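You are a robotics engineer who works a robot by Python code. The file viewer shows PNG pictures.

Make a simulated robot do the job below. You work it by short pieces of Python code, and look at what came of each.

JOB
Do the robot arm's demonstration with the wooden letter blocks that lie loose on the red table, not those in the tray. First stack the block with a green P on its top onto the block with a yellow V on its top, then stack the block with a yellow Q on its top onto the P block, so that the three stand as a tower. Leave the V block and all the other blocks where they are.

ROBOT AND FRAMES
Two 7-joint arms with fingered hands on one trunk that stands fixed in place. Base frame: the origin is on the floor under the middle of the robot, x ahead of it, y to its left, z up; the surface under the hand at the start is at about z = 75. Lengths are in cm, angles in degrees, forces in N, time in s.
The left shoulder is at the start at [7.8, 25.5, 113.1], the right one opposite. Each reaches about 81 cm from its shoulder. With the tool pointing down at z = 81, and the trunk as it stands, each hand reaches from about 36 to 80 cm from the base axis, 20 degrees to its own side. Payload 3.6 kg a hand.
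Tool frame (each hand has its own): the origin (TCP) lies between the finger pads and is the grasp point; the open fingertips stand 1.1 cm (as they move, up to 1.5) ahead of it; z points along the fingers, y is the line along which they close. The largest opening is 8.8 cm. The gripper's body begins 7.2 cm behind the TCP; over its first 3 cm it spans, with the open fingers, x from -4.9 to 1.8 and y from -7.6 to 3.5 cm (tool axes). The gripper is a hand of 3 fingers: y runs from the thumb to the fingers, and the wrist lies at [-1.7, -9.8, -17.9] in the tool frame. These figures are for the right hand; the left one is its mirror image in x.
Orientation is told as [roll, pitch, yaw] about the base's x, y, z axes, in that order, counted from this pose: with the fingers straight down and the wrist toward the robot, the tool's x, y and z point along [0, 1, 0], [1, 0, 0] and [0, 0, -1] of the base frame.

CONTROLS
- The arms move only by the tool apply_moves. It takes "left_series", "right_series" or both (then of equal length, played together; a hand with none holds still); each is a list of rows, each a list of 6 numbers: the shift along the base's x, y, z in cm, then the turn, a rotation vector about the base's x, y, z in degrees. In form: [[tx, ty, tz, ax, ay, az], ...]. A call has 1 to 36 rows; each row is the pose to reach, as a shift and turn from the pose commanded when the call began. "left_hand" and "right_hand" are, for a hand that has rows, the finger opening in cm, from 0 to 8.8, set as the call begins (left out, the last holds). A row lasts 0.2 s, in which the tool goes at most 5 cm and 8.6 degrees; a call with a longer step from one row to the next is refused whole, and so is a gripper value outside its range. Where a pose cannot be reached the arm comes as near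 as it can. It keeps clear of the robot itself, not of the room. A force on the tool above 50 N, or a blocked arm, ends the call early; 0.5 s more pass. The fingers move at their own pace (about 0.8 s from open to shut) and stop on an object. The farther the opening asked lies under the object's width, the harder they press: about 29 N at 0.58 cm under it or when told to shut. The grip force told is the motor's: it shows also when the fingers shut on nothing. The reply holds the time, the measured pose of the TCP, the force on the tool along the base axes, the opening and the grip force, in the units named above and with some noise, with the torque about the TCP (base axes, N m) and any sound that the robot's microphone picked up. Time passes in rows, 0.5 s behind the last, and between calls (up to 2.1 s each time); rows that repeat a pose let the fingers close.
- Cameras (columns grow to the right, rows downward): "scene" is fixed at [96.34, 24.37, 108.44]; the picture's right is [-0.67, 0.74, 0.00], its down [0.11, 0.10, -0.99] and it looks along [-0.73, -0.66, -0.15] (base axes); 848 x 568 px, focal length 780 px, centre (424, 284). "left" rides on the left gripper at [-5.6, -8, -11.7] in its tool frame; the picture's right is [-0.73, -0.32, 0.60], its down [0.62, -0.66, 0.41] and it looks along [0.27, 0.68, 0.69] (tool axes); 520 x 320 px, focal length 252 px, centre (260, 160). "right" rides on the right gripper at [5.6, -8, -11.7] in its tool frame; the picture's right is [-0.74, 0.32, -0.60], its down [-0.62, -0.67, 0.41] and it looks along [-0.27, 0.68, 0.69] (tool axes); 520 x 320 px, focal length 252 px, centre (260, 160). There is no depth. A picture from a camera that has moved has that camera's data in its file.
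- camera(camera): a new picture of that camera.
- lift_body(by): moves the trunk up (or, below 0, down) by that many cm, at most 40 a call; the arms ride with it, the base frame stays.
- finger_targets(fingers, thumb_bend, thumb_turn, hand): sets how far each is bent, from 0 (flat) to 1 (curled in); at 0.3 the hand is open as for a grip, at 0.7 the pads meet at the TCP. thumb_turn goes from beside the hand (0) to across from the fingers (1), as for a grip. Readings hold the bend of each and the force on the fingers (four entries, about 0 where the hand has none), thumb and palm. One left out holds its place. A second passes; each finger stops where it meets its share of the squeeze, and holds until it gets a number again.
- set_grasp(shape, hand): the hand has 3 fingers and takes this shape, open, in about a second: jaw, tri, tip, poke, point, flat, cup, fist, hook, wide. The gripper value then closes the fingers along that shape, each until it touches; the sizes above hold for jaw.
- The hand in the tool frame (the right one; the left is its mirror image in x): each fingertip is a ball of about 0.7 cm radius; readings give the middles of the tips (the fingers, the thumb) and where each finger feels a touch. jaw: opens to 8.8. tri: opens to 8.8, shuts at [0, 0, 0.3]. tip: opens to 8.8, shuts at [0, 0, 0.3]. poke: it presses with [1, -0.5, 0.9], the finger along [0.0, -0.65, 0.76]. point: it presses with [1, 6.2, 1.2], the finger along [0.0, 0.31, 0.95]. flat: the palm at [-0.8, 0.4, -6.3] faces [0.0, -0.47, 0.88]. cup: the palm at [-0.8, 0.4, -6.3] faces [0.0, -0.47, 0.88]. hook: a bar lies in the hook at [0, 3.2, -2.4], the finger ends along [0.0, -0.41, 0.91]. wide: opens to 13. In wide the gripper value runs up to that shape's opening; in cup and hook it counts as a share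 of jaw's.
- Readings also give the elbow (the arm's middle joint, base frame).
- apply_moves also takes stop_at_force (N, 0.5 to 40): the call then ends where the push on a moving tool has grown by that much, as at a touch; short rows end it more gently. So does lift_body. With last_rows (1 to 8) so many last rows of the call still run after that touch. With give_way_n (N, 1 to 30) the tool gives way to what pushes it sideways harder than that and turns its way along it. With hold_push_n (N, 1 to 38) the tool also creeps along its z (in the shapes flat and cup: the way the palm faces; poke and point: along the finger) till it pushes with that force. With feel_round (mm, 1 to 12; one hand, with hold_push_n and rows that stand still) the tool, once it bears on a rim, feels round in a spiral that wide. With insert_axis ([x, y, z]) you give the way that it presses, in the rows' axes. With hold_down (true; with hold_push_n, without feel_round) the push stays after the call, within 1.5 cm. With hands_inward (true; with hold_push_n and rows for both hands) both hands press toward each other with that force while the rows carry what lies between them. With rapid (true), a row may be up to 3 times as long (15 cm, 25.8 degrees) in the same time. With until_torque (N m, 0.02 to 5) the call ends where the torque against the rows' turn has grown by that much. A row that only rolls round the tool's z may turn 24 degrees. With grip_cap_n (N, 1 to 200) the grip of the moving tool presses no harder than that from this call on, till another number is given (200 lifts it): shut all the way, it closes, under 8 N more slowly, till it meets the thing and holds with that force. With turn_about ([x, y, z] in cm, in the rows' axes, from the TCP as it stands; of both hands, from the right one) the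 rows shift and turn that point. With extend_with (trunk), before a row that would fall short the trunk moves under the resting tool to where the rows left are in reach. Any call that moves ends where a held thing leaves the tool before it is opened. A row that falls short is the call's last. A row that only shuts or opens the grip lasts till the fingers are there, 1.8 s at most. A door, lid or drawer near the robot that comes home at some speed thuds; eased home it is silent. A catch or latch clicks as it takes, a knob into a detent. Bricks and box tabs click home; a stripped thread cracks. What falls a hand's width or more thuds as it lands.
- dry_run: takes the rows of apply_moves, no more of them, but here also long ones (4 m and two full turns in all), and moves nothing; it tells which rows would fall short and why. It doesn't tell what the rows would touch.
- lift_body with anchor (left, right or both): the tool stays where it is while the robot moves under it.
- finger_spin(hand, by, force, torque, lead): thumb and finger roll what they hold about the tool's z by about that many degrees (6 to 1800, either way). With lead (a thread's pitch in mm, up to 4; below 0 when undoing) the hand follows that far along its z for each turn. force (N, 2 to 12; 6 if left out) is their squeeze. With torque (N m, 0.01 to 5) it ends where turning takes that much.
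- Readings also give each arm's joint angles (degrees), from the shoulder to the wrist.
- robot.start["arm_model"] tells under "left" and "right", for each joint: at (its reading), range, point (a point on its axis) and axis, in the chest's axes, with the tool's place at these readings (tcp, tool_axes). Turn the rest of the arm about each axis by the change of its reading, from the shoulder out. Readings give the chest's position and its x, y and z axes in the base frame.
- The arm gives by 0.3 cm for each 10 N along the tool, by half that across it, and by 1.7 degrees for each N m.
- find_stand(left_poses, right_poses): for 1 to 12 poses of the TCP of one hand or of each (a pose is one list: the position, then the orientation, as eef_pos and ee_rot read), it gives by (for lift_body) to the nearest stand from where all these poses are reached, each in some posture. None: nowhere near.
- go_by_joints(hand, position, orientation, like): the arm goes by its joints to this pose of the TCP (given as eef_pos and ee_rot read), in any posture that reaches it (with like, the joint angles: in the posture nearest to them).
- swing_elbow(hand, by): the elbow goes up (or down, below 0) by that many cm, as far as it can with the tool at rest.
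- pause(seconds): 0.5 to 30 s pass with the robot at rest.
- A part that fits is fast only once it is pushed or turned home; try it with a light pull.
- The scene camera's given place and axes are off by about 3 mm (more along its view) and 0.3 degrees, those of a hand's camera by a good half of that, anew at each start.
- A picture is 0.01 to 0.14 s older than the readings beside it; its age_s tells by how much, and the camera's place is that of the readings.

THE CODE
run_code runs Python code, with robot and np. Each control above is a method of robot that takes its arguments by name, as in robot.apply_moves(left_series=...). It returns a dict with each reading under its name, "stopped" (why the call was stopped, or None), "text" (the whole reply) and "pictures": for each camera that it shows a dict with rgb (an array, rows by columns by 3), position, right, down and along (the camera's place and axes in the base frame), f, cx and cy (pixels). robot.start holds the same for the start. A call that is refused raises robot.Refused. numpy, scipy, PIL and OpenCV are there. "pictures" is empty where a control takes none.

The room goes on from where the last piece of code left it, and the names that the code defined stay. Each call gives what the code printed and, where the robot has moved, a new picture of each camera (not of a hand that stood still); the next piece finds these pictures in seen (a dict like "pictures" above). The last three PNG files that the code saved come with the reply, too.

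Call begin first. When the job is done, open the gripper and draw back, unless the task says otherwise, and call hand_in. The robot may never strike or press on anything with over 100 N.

Request:
begin()

```text
The code runs in /workdir/runs/start0.
t: 0.0
left_eef_pos: [47.48, -3.91, 112.98]
left_ee_rot: [0.1, 0.1, 0.1]
left_contact_force: [0.5, -0.1, -0.7]
left_moment: [-0.03, -0.01, -0.01]
left_finger_gap: 8.76
left_finger_force: 0.0
left_shape: jaw
left_bend: [0.3, 0.3, 0.97]
left_finger forces: [0.0, 0.0, 0.0, 0.0, 0.0, 0.0]
left_fingertips: [[-0.96, 5.06, 0.28], [1.01, 5.04, 0.31], [0.02, -5.09, 0.16]]
left_joint angles: [105.6, 1.6, -63.4, 96.6, 59.7, -115.5, 80.8]
left_elbow: [38.64, 23.86, 118.08]
right_eef_pos: [36.57, -42.46, 97.11]
right_ee_rot: [0.0, 0.1, 0.0]
right_contact_force: [0.3, 0.5, 0.7]
right_moment: [0.01, -0.01, -0.01]
right_finger_gap: 8.76
right_finger_force: 0.0
right_shape: jaw
right_bend: [0.3, 0.3, 0.97]
right_finger forces: [0.0, 0.0, 0.0, 0.1, 0.1, 0.0]
right_fingertips: [[0.99, 5.01, 0.26], [-1.02, 5.06, 0.3], [-0.03, -5.04, 0.1]]
right_joint angles: [-22.0, 62.6, 51.2, 139.4, 69.2, -85.7, 26.1]
right_elbow: [3.2, -54.15, 101.49]
trunk travel left (down, up): [-27.5, 48.2]
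chest position: [6.24, -0.12, 113.26]
chest axes: [[0.9881, 0.0004, -0.1537], [-0.0002, 1.0, 0.0014], [0.1537, -0.0013, 0.9881]]
at 0 s; pictures: scene, right, left
```

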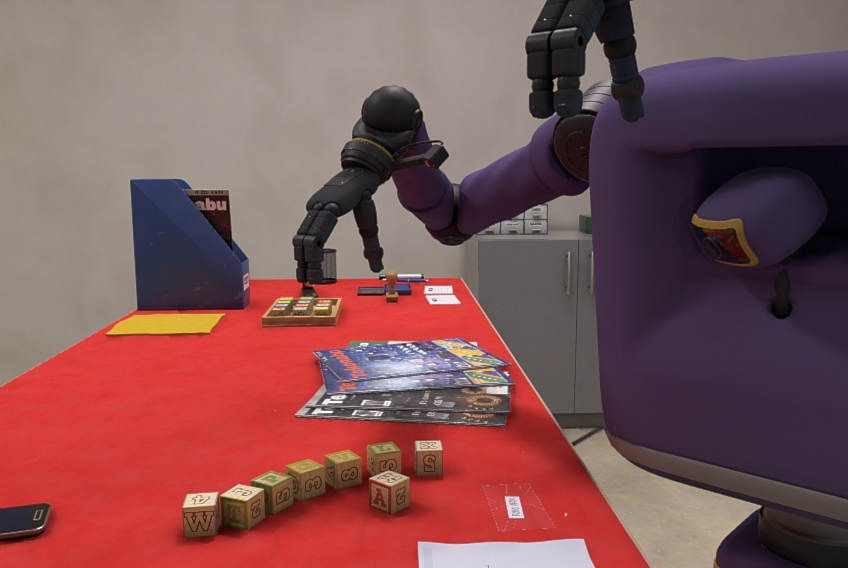

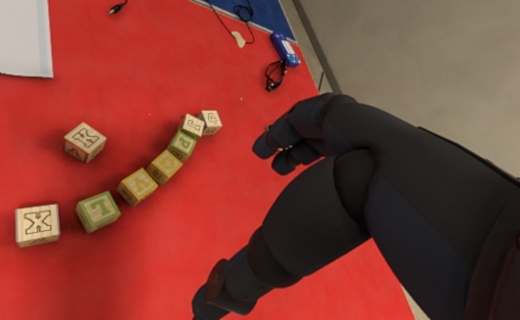

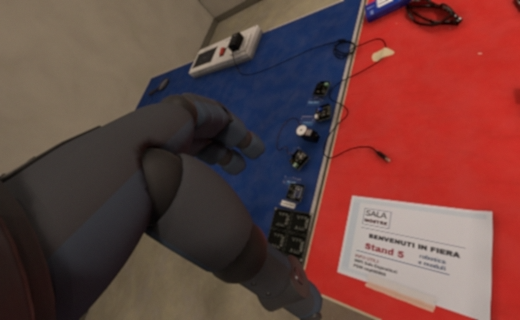

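```python
from PIL import Image
import cv2
P=robot.start['pictures']
for k,p in P.items():
    print(k,{a:(np.round(b,3).tolist() if a!='rgb' else b.shape) for a,b in p.items()})
def crop(p,box,s,name):
    im=Image.fromarray(p['rgb']).crop(box); im=im.resize((im.width*s,im.height*s),Image.LANCZOS); im.save(name)
crop(P['scene'],(160,410,480,560),4,'a.png')
crop(P['right'],(0,90,250,260),5,'b.png')
print(robot.start['arm_model'])
```

```text
scene {'position': [96.34, 24.37, 108.44], 'right': [-0.672, 0.741, 0.0], 'down': [0.108, 0.098, -0.989], 'along': [-0.733, -0.665, -0.147], 'f': 780.3, 'cx': 424.0, 'cy': 284.0, 'age_s': 0.103, 'rgb': (568, 848, 3)}
right {'position': [28.55, -36.87, 108.85], 'right': [0.32, -0.734, 0.598], 'down': [-0.665, -0.624, -0.41], 'along': [0.675, -0.267, -0.688], 'f': 251.9, 'cx': 260.0, 'cy': 160.0, 'age_s': 0.097, 'rgb': (320, 520, 3)}
left {'position': [39.58, -9.73, 124.62], 'right': [-0.319, -0.735, -0.598], 'down': [-0.667, 0.623, -0.409], 'along': [0.673, 0.269, -0.689], 'f': 251.9, 'cx': 260.0, 'cy': 160.0, 'age_s': 0.094, 'rgb': (320, 520, 3)}
{'left': {'at': [105.61, 1.61, -63.45, 96.63, 59.7, -115.48, 80.82], 'range': [[-66.0, 170.0], [-23.0, 147.0], [-147.0, 147.0], [2.0, 144.0], [-164.0, 164.0], [-115.0, 115.0], [-172.0, 172.0]], 'point': [[1.66, 18.82, 0.02], [1.66, 25.62, 0.01], [10.66, 25.88, 2.56], [31.39, 23.9, 9.77], [32.22, 15.47, 14.43], [28.15, -1.98, 22.34], [32.1, -1.98, 18.51]], 'axis': [[-0.0002, -1.0, 0.0014], [-0.2719, 0.0014, 0.9623], [-0.9619, -0.0283, -0.2718], [0.2553, -0.448, -0.8568], [0.208, 0.8909, -0.4039], [-0.6865, -0.1611, -0.709], [-0.7185, 0.0003, 0.6956]], 'slides': [False, False, False, False, False, False, False], 'tcp': [40.59, -3.67, 6.18], 'tool_axes': [[-0.001, 1.0, -0.0014], [0.9879, 0.0012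, 0.1552], [0.1552, -0.0012, -0.9879]]}, 'right': {'at': [-21.98, 62.64, 51.23, 139.38, 69.21, -85.72, 26.14], 'range': [[-66.0, 170.0], [-23.0, 147.0], [-147.0, 147.0], [2.0, 144.0], [-164.0, 164.0], [-115.0, 115.0], [-172.0, 172.0]], 'point': [[1.65, -18.5, 0.08], [1.65, -25.3, 0.08], [0.05, -33.62, -3.9], [-1.24, -54.07, -11.99], [6.52, -52.49, -6.45], [19.75, -43.84, 5.11], [23.7, -43.84, 1.29]], 'axis': [[-0.0002, -1.0, 0.0014], [-0.9284, 0.0007, 0.3715], [-0.1709, -0.8887, -0.4254], [-0.5173, -0.2865, 0.8064], [0.6757, 0.4415, 0.5903], [0.3073, -0.8966, 0.3188], [0.7186, -0.001, -0.6955]], 'slides': [False, False, False, False, False, False, False], 'tcp': [32.19, -42.19, -11.05], 'tool_axes': [[-0.001, 1.0, -0.0024], [0.9879, 0.0013, 0.1553], [0.1553, -0.0022, -0.9879]]}}
at 0 s; pictures: a.png, b.png
```

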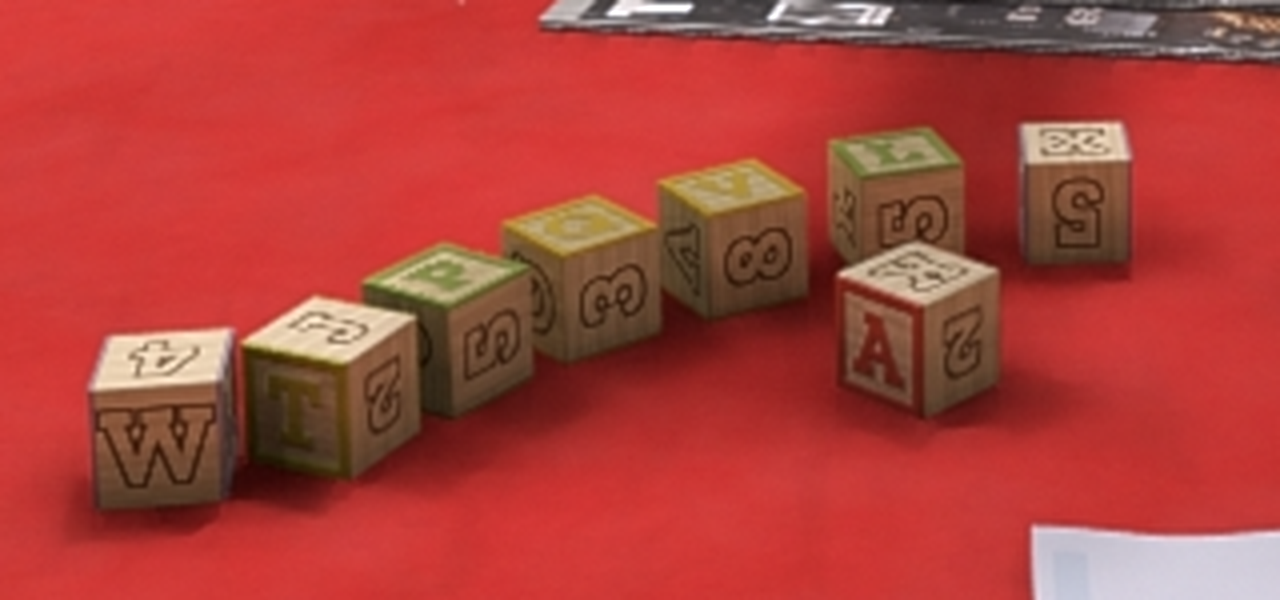

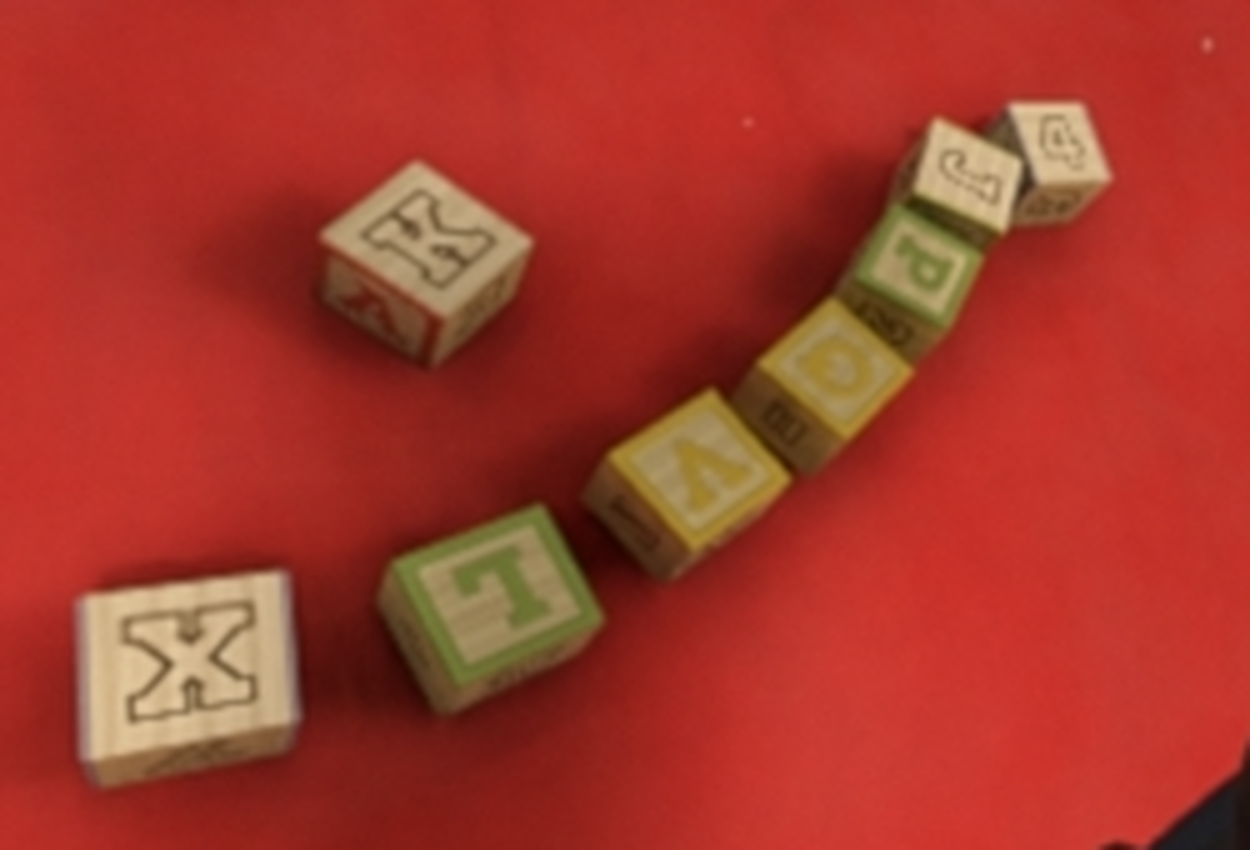

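```python
def ray(p,u,v):
    d=np.array(p['along'])+np.array(p['right'])*(u-p['cx'])/p['f']+np.array(p['down'])*(v-p['cy'])/p['f']
    return np.array(p['position'],float),d/np.linalg.norm(d)
def tri(rs):
    A=sum(np.eye(3)-np.outer(d,d) for o,d in rs); b=sum((np.eye(3)-np.outer(d,d))@o for o,d in rs)
    x=np.linalg.solve(A,b); return x,[np.linalg.norm(np.cross(x-o,d)) for o,d in rs]
def onz(p,u,v,z):
    o,d=ray(p,u,v); return o+d*(z-o[2])/d[2]
def proj(p,X):
    X=np.array(X,float)-p['position']; z=X@np.array(p['along'])
    return np.stack([p['cx']+p['f']*(X@np.array(p['right']))/z,p['cy']+p['f']*(X@np.array(p['down']))/z],-1)
S=dict(P=(447,274),Q=(580,224),V=(731,187),L=(896,150),X=(1075,140),K=(918,273),J=(331,328),F=(163,359))
Rr=dict(P=(920,264),Q=(836,369),V=(700,468),L=(497,594),X=(190,660),K=(427,238),J=(963,175),F=(1058,141))
for k in S:
    x,e=tri([ray(P['scene'],160+S[k][0]/4,410+S[k][1]/4),ray(P['right'],Rr[k][0]/5,90+Rr[k][1]/5)])
    print(k,x.round(2),np.round(e,2))
```

```text
P [ 51.54 -36.92  77.78] [0.07 0.07]
Q [ 47.14 -37.05  77.74] [0.02 0.02]
V [ 42.7  -36.11  77.73] [0. 0.]
L [ 37.81 -34.7   77.78] [0.02 0.02]
X [ 33.95 -31.52  77.81] [0. 0.]
K [ 43.51 -28.2   77.74] [0.02 0.02]
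J [ 55.37 -36.24  77.74] [0.02 0.02]
F [ 59.08 -37.76  77.77] [0.07 0.07]
at 0 s; pictures: none, as the robot has not moved
```

```python
crop(P['scene'],(210,440,370,540),8,'a.png')
crop(P['right'],(105,105,225,215),10,'b.png')
```

```text
at 0 s; pictures: a.png, b.png
```

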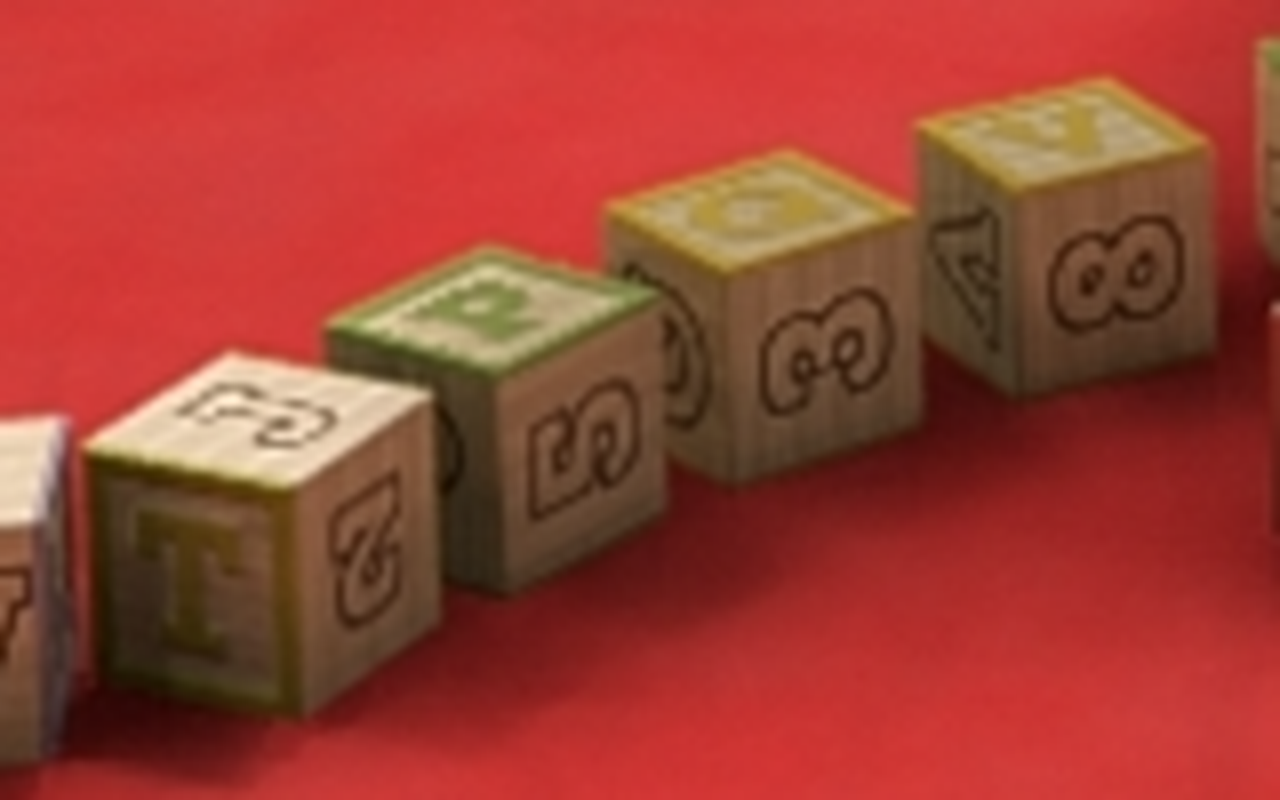

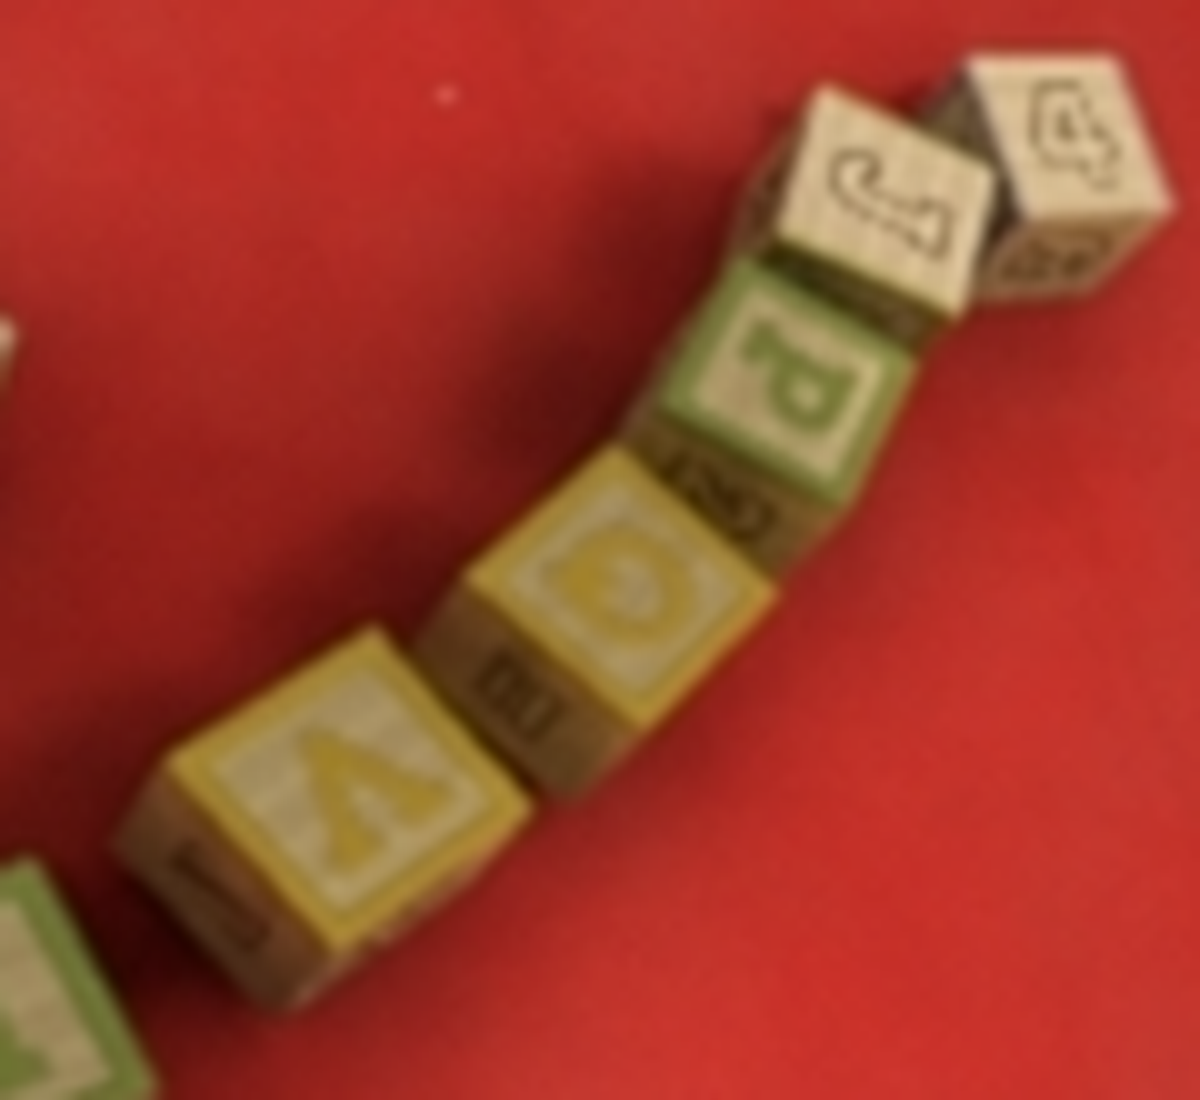

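```python
cs=dict(P=[(325,328),(487,244),(664,288),(494,374)],Q=[(604,207),(786,148),(918,212),(727,273)],V=[(914,124),(1108,77),(1213,146),(1018,192)],J=[(84,449),(230,351),(436,392),(295,488)])
cr=dict(P=[(738,258),(922,347),(843,510),(652,405)],Q=[(616,442),(779,594),(642,729),(466,577)],V=[(375,624),(537,810),(337,955),(167,764)],J=[(824,84),(1001,168),(961,320),(772,232)])
def sq(pts):
    pts=np.array(pts); c=pts.mean(0); e=np.roll(pts,-1,0)-pts
    a=np.arctan2(e[:,1],e[:,0]); yaw=np.degrees(np.angle(np.exp(4j*a).sum())/4)
    return c.round(2),np.linalg.norm(e,axis=1).round(2),round(yaw,1)
for k in cs:
    print(k,'scene',sq([onz(P['scene'],210+u/8,440+v/8,77.75) for u,v in cs[k]]))
    print(k,'right',sq([onz(P['right'],105+u/10,105+v/10,77.75) for u,v in cr[k]]))
# block height
for top,bot in [((494,374),(505,597)),((727,273),(735,489)),((1018,192),(1024,398)),((295,488),(303,717))]:
    T=onz(P['scene'],210+top[0]/8,440+top[1]/8,77.75)
    o,d=ray(P['scene'],210+bot[0]/8,440+bot[1]/8)
    print(tri([(o,d),(T,np.array([0,0,1.]))]))
from scipy.spatial.transform import Rotation as Rot
for yaw in (90,-90,70,100):
    print(yaw,robot.find_stand(right_poses=[[51.5,-36.9,76.5,0,0,yaw],[42.7,-36.1,83,0,0,yaw]])['text'])
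    print(robot.dry_run(right_series=[[51.5-36.57,-36.9+42.46,-10,0,0,yaw],[51.5-36.57,-36.9+42.46,-20.6,0,0,yaw],[42.7-36.57,-36.1+42.46,-14,0,0,yaw]])['text'])
```

```text
P scene (array([ 51.5 , -36.9 ,  77.75]), array([3.1 , 2.9 , 3.14, 2.76]), np.float64(12.1))
P right (array([ 51.64, -36.99,  77.75]), array([3.  , 3.33, 3.01, 3.03]), np.float64(11.7))
Q scene (array([ 47.18, -36.99,  77.75]), array([2.94, 3.05, 2.98, 2.95]), np.float64(-4.7))
Q right (array([ 47.26, -37.09,  77.75]), array([3.02, 2.96, 2.95, 3.04]), np.float64(-5.9))
V scene (array([ 42.72, -36.06,  77.75]), array([3.03, 3.07, 2.93, 2.97]), np.float64(-13.5))
V right (array([ 42.75, -36.18,  77.75]), array([3.07, 3.04, 2.96, 3.05]), np.float64(-13.9))
J scene (array([ 55.43, -36.18,  77.75]), array([3.08, 3.05, 2.96, 2.95]), np.float64(20.4))
J right (array([ 55.55, -36.4 ,  77.75]), array([3.08, 3.2 , 3.13, 3.11]), np.float64(18.5))
(array([ 52.7291118 , -35.1965432 ,  74.87357903]), [np.float64(0.025835396936843558), np.float64(0.025835396936833472)])
(array([ 48.81157241, -35.59864498,  74.85889254]), [np.float64(0.017432706473718525), np.float64(0.017432706473718)])
(array([ 44.50517812, -34.93047078,  74.90559026]), [np.float64(0.016345987752893), np.float64(0.016345987752866286)])
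(array([ 56.32069691, -34.24678303,  74.91904118]), [np.float64(0.00012324263072829123), np.float64(0.00012324263072711493)])
90 by: -10.0
every row is in reach
right fingertips at the last pose, as now bent (base frame): [[41.6, -30.9, 83.0], [43.6, -30.9, 83.0], [42.6, -41.1, 83.2]]
-90 by: 0.0
every row is in reach
right fingertips at the last pose, as now bent (base frame): [[43.6, -41.1, 83.0], [41.6, -41.1, 83.0], [42.6, -30.9, 83.2]]
70 by: -10.0
every row is in reach
right fingertips at the last pose, as now bent (base frame): [[43.4, -30.9, 83.0], [45.3, -31.6, 83.0], [40.8, -40.8, 83.2]]
100 by: -10.0
every row is in reach
right fingertips at the last pose, as now bent (base frame): [[40.7, -31.2, 83.0], [42.7, -30.8, 83.0], [43.5, -41.0, 83.2]]
at 0 s; pictures: scene
```

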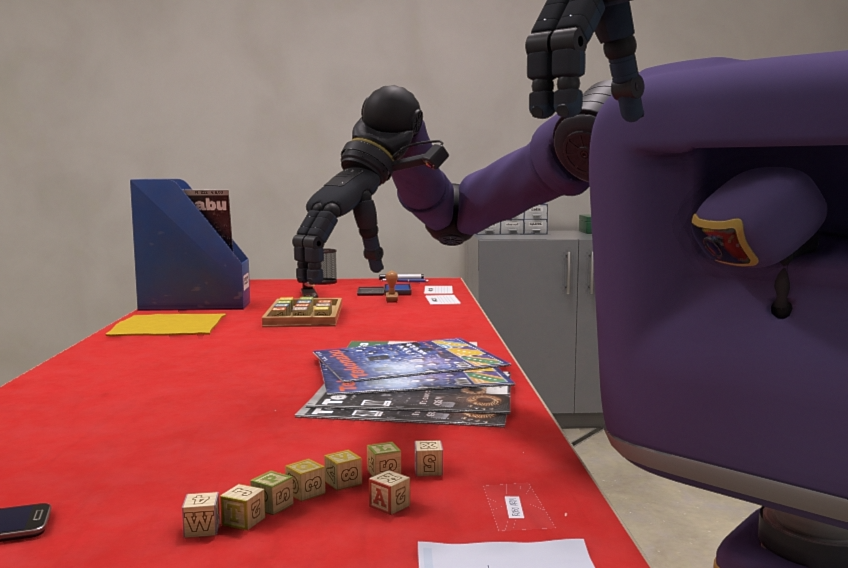

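```python
for uv in [(296,416),(505,426),(512,384)]: print(onz(P['scene'],*uv,75).round(1))
cmd=dict(pos=np.array(robot.start['right_eef_pos'],float),R=Rot.from_euler('xyz',robot.start['right_ee_rot'],degrees=True))
last=robot.start
def rows_to(pos,rpy,step=2.5,astep=6,hold=1):
    Rt=Rot.from_euler('xyz',rpy,degrees=True)
    d=np.array(pos,float)-cmd['pos']; rv=(Rt*cmd['R'].inv()).as_rotvec(degrees=True)
    n=max(1,int(np.ceil(max(np.linalg.norm(d)/step,np.linalg.norm(rv)/astep))))
    rows=[list(d*i/n)+list(rv*i/n) for i in range(1,n+1)]
    return [[float(x) for x in r] for r in rows+[rows[-1]]*hold],Rt
def show(r):
    for k in ['stopped','right_eef_pos','right_ee_rot','right_contact_force','right_finger_gap','right_finger_force','right_finger forces','right_fingertips','right_joint angles','right_elbow']:
        print(k,r.get(k))
def go(pos,rpy,step=2.5,astep=6,hold=1,quiet=False,**kw):
    global last
    rows,Rt=rows_to(pos,rpy,step,astep,hold)
    r=robot.apply_moves(right_series=rows,**kw); last=r
    if r['stopped']:
        cmd['pos']=np.array(r['right_eef_pos'],float); cmd['R']=Rot.from_euler('xyz',r['right_ee_rot'],degrees=True)
        print(r['text'])
    else:
        cmd['pos']=np.array(pos,float); cmd['R']=Rt
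        if not quiet: show(r)
    return r
for tgt in ([51.57,-36.95,76.7,0,0,102],[42.73,-36.12,79.7,0,0,76.3],[47.2,-37,76.7,0,0,85]):
    rows,_=rows_to(tgt[:3],tgt[3:]); print(robot.dry_run(right_series=rows)['text'])
r=go([51.57,-36.95,90],[0,0,102],right_hand=6.0)
print(r['text'])
```

```text
[ 32.  -57.6  75. ]
[ 16.2 -34.   75. ]
[ -0.8 -45.2  75. ]
every row is in reach
right fingertips at the last pose, as now bent (base frame): [[49.4, -32.1, 76.6], [51.4, -31.7, 76.6], [52.5, -41.8, 76.8]]
every row is in reach
right fingertips at the last pose, as now bent (base frame): [[42.8, -30.8, 79.6], [44.8, -31.3, 79.6], [41.4, -41.0, 79.8]]
every row is in reach
right fingertips at the last pose, as now bent (base frame): [[46.5, -31.7, 76.6], [48.5, -31.9, 76.6], [46.6, -42.0, 76.8]]
stopped None
right_eef_pos [51.62, -36.92, 90.02]
right_ee_rot [0.2, -0.2, 102.1]
right_contact_force [-1.0, 0.4, -0.9]
right_finger_gap 5.97
right_finger_force 0.1
right_finger forces [0.0, 0.0, 0.1, 0.0, 0.0, 0.1]
right_fingertips [[1.05, 3.8, 0.42], [-1.01, 3.75, 0.4], [-0.02, -3.87, 0.19]]
right_joint angles [-60.5, 128.1, 43.7, 73.3, 151.8, -71.9, -105.3]
right_elbow [28.0, -48.68, 118.44]
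t: 4.3
left_eef_pos: [47.45, -3.89, 112.96]
left_ee_rot: [0.2, 0.1, 0.1]
left_contact_force: [0.3, 0.3, 0.5]
left_moment: [-0.02, 0.03, -0.02]
left_finger_gap: 8.76
left_finger_force: 0.1
left_shape: jaw
left_bend: [0.3, 0.3, 0.97]
left_finger forces: [0.0, 0.1, 0.1, 0.0, 0.0, 0.0]
left_fingertips: [[-0.96, 5.06, 0.28], [1.01, 5.04, 0.31], [0.02, -5.09, 0.16]]
left_joint angles: [105.6, 1.6, -63.4, 96.8, 59.8, -115.7, 81.0]
left_elbow: [38.64, 23.86, 118.08]
right_eef_pos: [51.62, -36.92, 90.02]
right_ee_rot: [0.2, -0.2, 102.1]
right_contact_force: [-1.0, 0.4, -0.9]
right_moment: [-0.04, 0.03, 0.0]
right_finger_gap: 5.97
right_finger_force: 0.1
right_shape: jaw
right_bend: [0.42, 0.44, 0.99]
right_finger forces: [0.0, 0.0, 0.1, 0.0, 0.0, 0.1]
right_fingertips: [[1.05, 3.8, 0.42], [-1.01, 3.75, 0.4], [-0.02, -3.87, 0.19]]
right_joint angles: [-60.5, 128.1, 43.7, 73.3, 151.8, -71.9, -105.3]
right_elbow: [28.0, -48.68, 118.44]
right joints allow a turn about the tool's z of: [90.0, -90.0]
trunk travel left (down, up): [-27.5, 48.2]
chest position: [6.19, -0.07, 113.3]
chest axes: [[0.988, 0.0002, -0.1546], [0.0, 1.0, 0.0013], [0.1546, -0.0013, 0.988]]
at 4 s; pictures: scene, right
```

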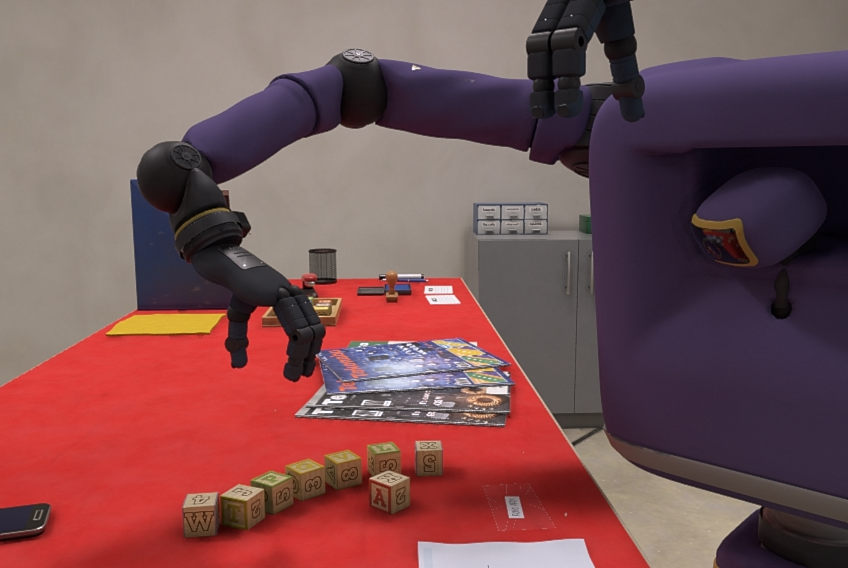

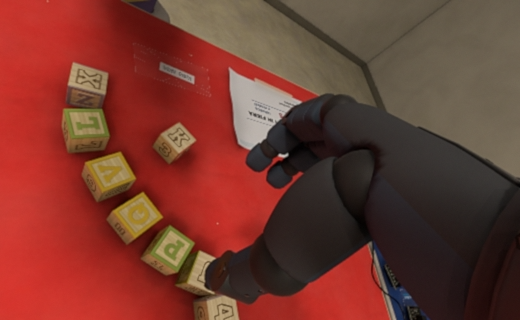

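```python
B=dict(P=[51.57,-36.95,77.78,12],Q=[47.2,-37.04,77.78,-5.3],V=[42.73,-36.12,77.78,-13.7],J=[55.5,-36.3,77.78,19.5])
def cube(b,s=3.0):
    x,y,z,yaw=b; R=Rot.from_euler('z',yaw,degrees=True)
    c=np.array([[1,1,0],[-1,1,0],[-1,-1,0],[1,-1,0]])*s/2
    top=R.apply(c)+[x,y,z]; return np.vstack([top,top-[0,0,s]])
def overlay(p,box,s,name,blocks,pts=()):
    im=np.array(Image.fromarray(p['rgb']).crop(box).resize(((box[2]-box[0])*s,(box[3]-box[1])*s),Image.LANCZOS))
    for b in blocks:
        uv=(proj(p,cube(b))-box[:2])*s
        for i,q in enumerate(uv): cv2.circle(im,tuple(int(round(a)) for a in q),3,(0,255,255) if i<4 else (0,0,255),-1)
    for X in pts:
        q=(proj(p,X)-box[:2])*s; cv2.circle(im,tuple(int(round(a)) for a in q),4,(255,255,255),-1)
    Image.fromarray(im).save(name)
def tips(r):
    R0=np.array([[0,1,0],[1,0,0],[0,0,-1.]]).T
    R=Rot.from_euler('xyz',r['right_ee_rot'],degrees=True).as_matrix()@R0
    return np.array(r['right_fingertips'])@R.T+r['right_eef_pos']
p1=seen['right']
overlay(seen['right'],(70,140,230,300),7,'a.png',B.values())
overlay(seen['scene'],(200,300,360,400),6,'b.png',[],tips(last))
```

```text
at 4 s; pictures: a.png, b.png
```

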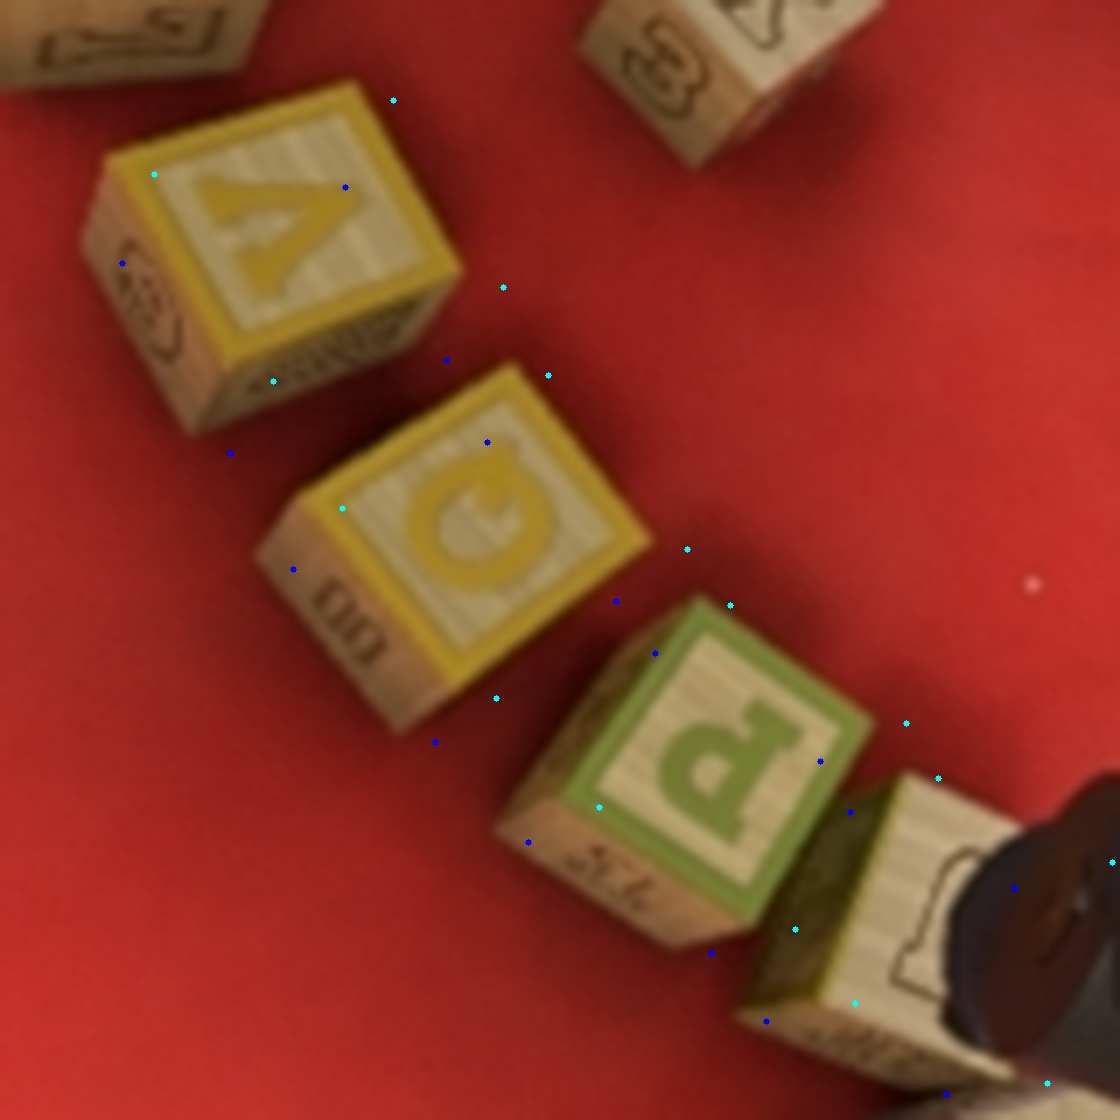

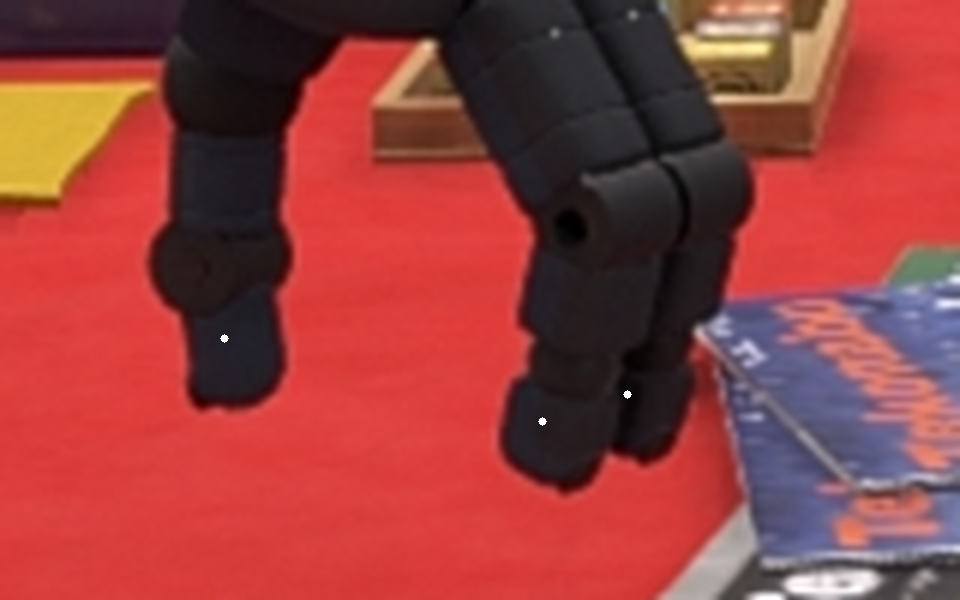

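```python
r1=last; s1=seen['scene']
r2=go([47.5,-35,85.5],[0,0,80]); p2=robot.camera(camera='right')['pictures']['right']; s2=robot.camera(camera='scene')['pictures']['scene']
r3=go([50,-40,88],[0,0,35]); p3=robot.camera(camera='right')['pictures']['right']; s3=robot.camera(camera='scene')['pictures']['scene']
def autobox(p,blocks,m=10):
    uv=np.vstack([proj(p,cube(b)) for b in blocks]); return tuple(int(a) for a in np.r_[uv.min(0)-m,uv.max(0)+m])
for p,n in ((p2,'a.png'),(p3,'b.png')):
    bx=autobox(p,[B[k] for k in 'PQV']); print(bx); crop(p,bx,6,n)
```

```text
stopped None
right_eef_pos [47.32, -35.02, 85.68]
right_ee_rot [0.0, -0.3, 80.3]
right_contact_force [-0.4, 1.1, 0.3]
right_finger_gap 5.97
right_finger_force 0.2
right_finger forces [0.0, 0.0, 0.0, 0.1, 0.0, 0.0]
right_fingertips [[1.05, 3.8, 0.42], [-1.01, 3.75, 0.4], [-0.02, -3.87, 0.19]]
right_joint angles [-54.8, 117.3, 35.6, 95.3, 145.1, -45.8, -84.5]
right_elbow [22.83, -52.19, 118.04]
stopped None
right_eef_pos [49.88, -40.06, 88.18]
right_ee_rot [0.2, 0.0, 35.2]
right_contact_force [-1.0, 0.0, -0.1]
right_finger_gap 5.97
right_finger_force 0.1
right_finger forces [0.0, 0.1, 0.0, 0.2, 0.0, 0.0]
right_fingertips [[1.05, 3.8, 0.42], [-1.01, 3.75, 0.4], [-0.02, -3.87, 0.19]]
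right_joint angles [-30.6, 119.3, 7.4, 104.6, 136.0, -17.7, -39.1]
right_elbow [20.04, -52.64, 123.65]
(85, 186, 261, 310)
(39, 174, 222, 275)
at 9 s; pictures: scene, right, a.png, b.png
```

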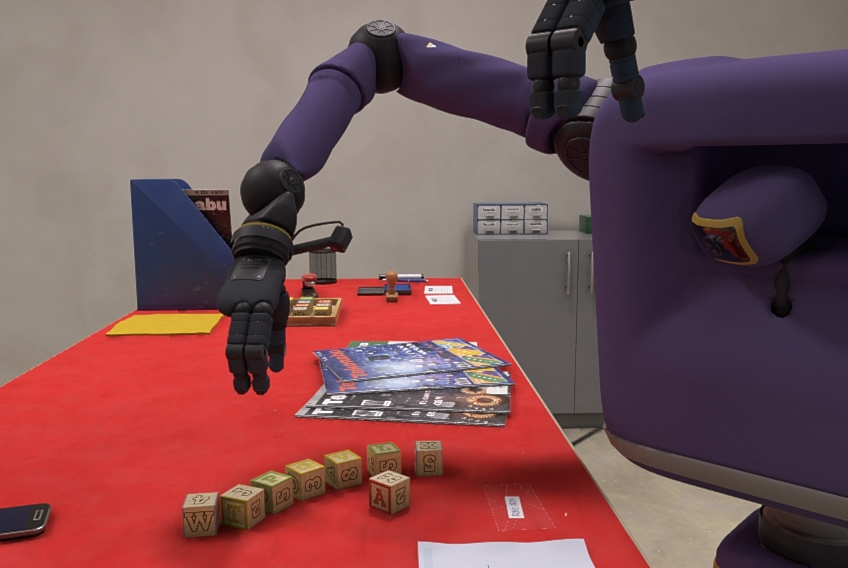

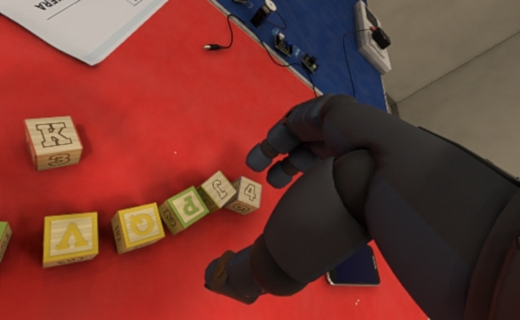

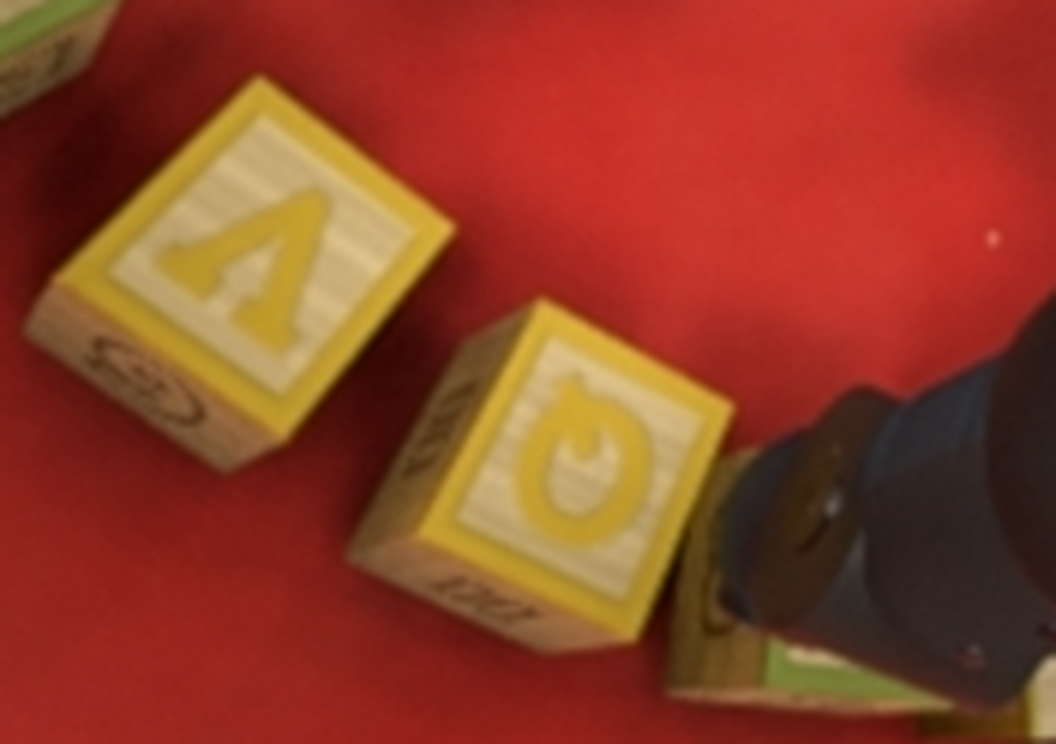

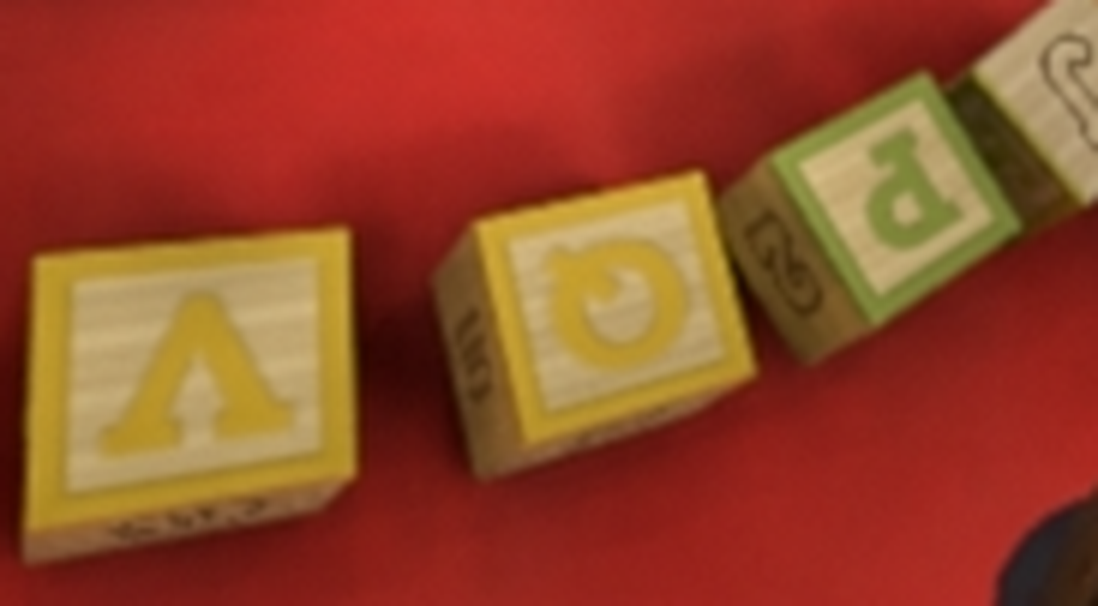

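```python
from scipy.optimize import least_squares
obs=[]  # (picture, camname, block, uv)
def add(p,cam,off,s,d):
    for k,L in d.items():
        for u,v in L:
            uv=np.array([off[0]+u/s,off[1]+v/s]); obs.append([p,cam,k,uv,None])
add(P['scene'],'s',(210,440),8,{k:cs[k] for k in 'PQVJ'})
add(P['scene'],'s',(210,440),8,dict(P=[(505,597),(668,508)],Q=[(735,489),(922,424)],V=[(1024,398),(1216,352)],J=[(303,717),(441,622)]))
add(P['right'],'h',(105,105),10,cr)
add(p1,'h',(70,140),7,dict(V=[(355,79),(464,269),(230,368),(105,157),(79,244),(190,438)],Q=[(511,361),(655,541),(452,691),(297,495),(252,556),(398,737)],P=[(699,592),(877,721),(755,926),(561,797),(494,830),(676,950)],J=[(903,769),(818,1000),(735,1016)]))
add(p2,'h',(85,186),6,dict(V=[(260,73),(459,228),(284,443),(55,279),(22,330),(226,474)],Q=[(541,296),(736,406),(636,643),(417,535),(345,557),(545,655)]))
add(p3,'h',(39,174),6,dict(V=[(34,257),(350,227),(358,475),(24,532),(22,566)],Q=[(473,221),(703,168),(757,375),(527,447),(481,481)],P=[(772,155),(925,69),(1021,228),(873,326),(808,366)]))
def corr(p,e):
    M=np.array([p['right'],p['down'],p['along']],float).T
    M2=M@Rot.from_rotvec(e[3:],degrees=True).as_matrix()
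    q=dict(p); q['position']=np.array(p['position'])+M@e[:3]; q['right'],q['down'],q['along']=M2.T; return q
# corner association, with mean offset taken out
for o in obs:
    uv=proj(o[0],cube(B[o[2]]))
    if o[0] is p1: uv=uv-[5.5,2]
    if o[0] is p2: uv=uv-[5,2]
    dd=np.linalg.norm(uv-o[3],axis=1); o[4]=int(dd.argmin())
names='PQVJ'; hp=[P['right'],p1,p2,p3]
def unpack(x):
    bl={k:[x[3*i],x[3*i+1],x[12],x[3*i+2]] for i,k in enumerate(names)}
    return bl,x[13],x[14:20],x[20:26],x[26:].reshape(-1,6)
def res(x,raw=False):
    bl,s,eh,es,ev=unpack(x); out=[]
    for p,cam,k,uv,i in obs:
        if cam=='s': q=corr(p,es)
        else: q=corr(p,eh+ev[[id(a) for a in hp].index(id(p))])
        out+=list(proj(q,cube(bl[k],s)[i])-uv)
    if raw: return np.array(out).reshape(-1,2)
    return np.r_[np.array(out)/0.4,eh/[.2,.2,.2,.2,.2,.2],es/[.3,.3,.5,.3,.3,.3],(ev/[.04,.04,.04,.08,.08,.08]).ravel()]
x0=np.r_[np.array([[B[k][0],B[k][1],B[k][3]] for k in names]).ravel(),77.78,3,np.zeros(12+24)]
f=least_squares(res,x0,loss='soft_l1'); bl,s,eh,es,ev=unpack(f.x)
print({k:np.round(v,2).tolist() for k,v in bl.items()},s,eh.round(2),es.round(2),ev.round(2),sep='\n')
rr=res(f.x,True); print(np.sqrt((rr**2).mean()),np.abs(rr).max())
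print(np.sqrt(np.diag(np.linalg.inv(f.jac.T@f.jac)))[:14].round(2))
```

```text
{'P': [51.36, -37.24, 77.87, 10.48], 'Q': [47.04, -37.32, 77.87, -5.59], 'V': [42.59, -36.39, 77.87, -13.77], 'J': [55.23, -36.62, 77.87, 19.9]}
2.957890373785736
[ 0.13  0.08  0.33 -0.25 -0.16 -0.07]
[ 0.07 -0.28  0.24 -0.1  -0.09  0.22]
[[-0.01 -0.01 -0.01  0.02 -0.03  0.01]
 [-0.02  0.03  0.02 -0.09 -0.01  0.02]
 [-0.   -0.07 -0.    0.07 -0.03 -0.  ]
 [ 0.06  0.03  0.   -0.04  0.06 -0.04]]
1.1122548333000235 8.475635755076098
[0.08 0.07 0.4  0.07 0.06 0.31 0.06 0.06 0.32 0.09 0.07 0.52 0.3  0.02]
at 9 s; pictures: none, as the robot has not moved
```

```python
for o,e in zip(obs,rr):
    if np.abs(e).max()>1: print(o[1],[id(a) for a in hp].index(id(o[0])) if o[1]=='h' else '',o[2],o[3].round(1),o[4],e.round(1))
for o in obs:
    q=corr(o[0],es if o[1]=='s' else eh); o[4]=int(np.linalg.norm(proj(q,cube(bl[o[2]],s))-o[3],axis=1).argmin())
f=least_squares(res,f.x,loss='soft_l1'); bl,s,eh,es,ev=unpack(f.x)
print({k:np.round(v,2).tolist() for k,v in bl.items()},s,eh.round(2),es.round(2),ev.round(2),sep='\n')
rr=res(f.x,True); print(np.sqrt((rr**2).mean()),np.abs(rr).max())
print(np.sqrt(np.diag(np.linalg.inv(f.jac.T@f.jac)))[:14].round(2))
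overlay(corr(s1,es),(200,300,360,400),6,'b.png',[],tips(r1))
```

```text
h 0 P [197.2 139.7] 3 [-0.5  1.2]
h 2 V [ 94.2 232.5] 6 [-5.7  8.5]
h 3 V [ 98.7 253.2] 7 [-5.9  5.5]
h 3 V [ 43.  262.7] 6 [0.2 5.3]
{'P': [51.36, -37.24, 77.91, 10.48], 'Q': [47.04, -37.32, 77.91, -5.59], 'V': [42.6, -36.4, 77.91, -13.73], 'J': [55.23, -36.62, 77.91, 19.91]}
2.958234235515401
[ 0.13  0.09  0.3  -0.2  -0.12 -0.06]
[ 0.08 -0.3   0.27 -0.09 -0.11  0.21]
[[-0.01 -0.01 -0.01  0.02 -0.04  0.  ]
 [-0.02  0.03  0.01 -0.08 -0.02  0.01]
 [-0.   -0.08  0.    0.06 -0.02  0.01]
 [ 0.06  0.03  0.   -0.03  0.08 -0.03]]
0.33328118661895656 1.2557673715650424
[0.08 0.07 0.39 0.06 0.06 0.3  0.06 0.06 0.29 0.09 0.07 0.53 0.31 0.02]
at 9 s; pictures: b.png
```

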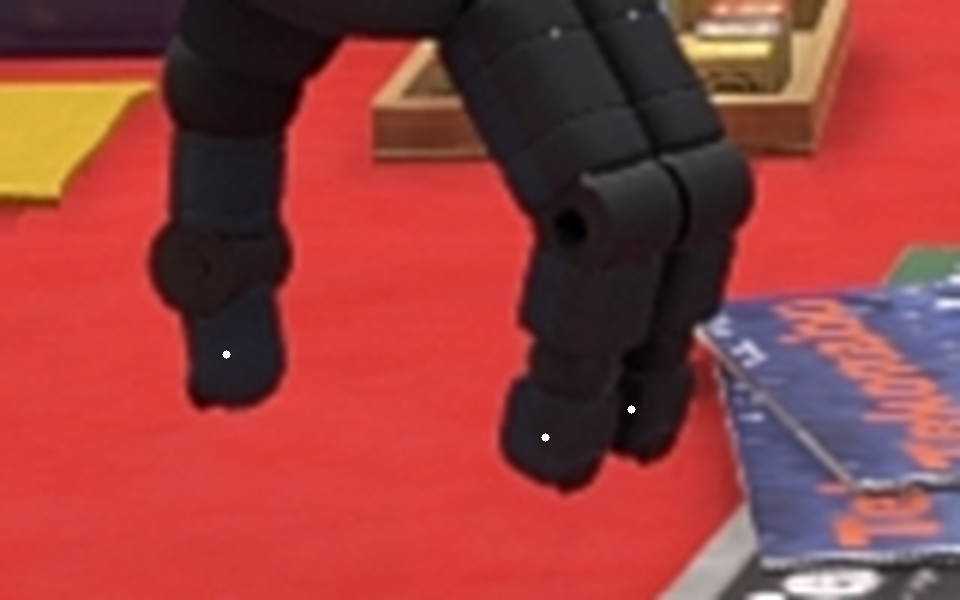

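```python
B={k:list(v) for k,v in bl.items()}
go([51.36,-37.24,86],[0,0,100.5],quiet=True)
r=go([51.36,-37.24,80.5],[0,0,100.5],step=1.5,hold=2)
pp=robot.camera(camera='right')['pictures']['right']; ss=robot.camera(camera='scene')['pictures']['scene']
overlay(corr(pp,eh),(100,110,340,320),5,'a.png',B.values(),tips(r))
overlay(corr(ss,es),(170,390,380,550),5,'b.png',B.values(),tips(r))
```

```text
stopped None
right_eef_pos [50.9, -37.03, 82.14]
right_ee_rot [-0.1, -0.2, 100.4]
right_contact_force [0.0, 0.4, -1.1]
right_finger_gap 5.97
right_finger_force 0.0
right_finger forces [0.0, 0.0, 0.0, 0.1, 0.0, 0.1]
right_fingertips [[1.05, 3.8, 0.42], [-1.01, 3.75, 0.4], [-0.02, -3.87, 0.19]]
right_joint angles [-67.0, 132.7, 34.2, 70.6, 162.2, -62.2, -116.0]
right_elbow [30.2, -47.48, 116.4]
at 13 s; pictures: scene, right, a.png, b.png
```

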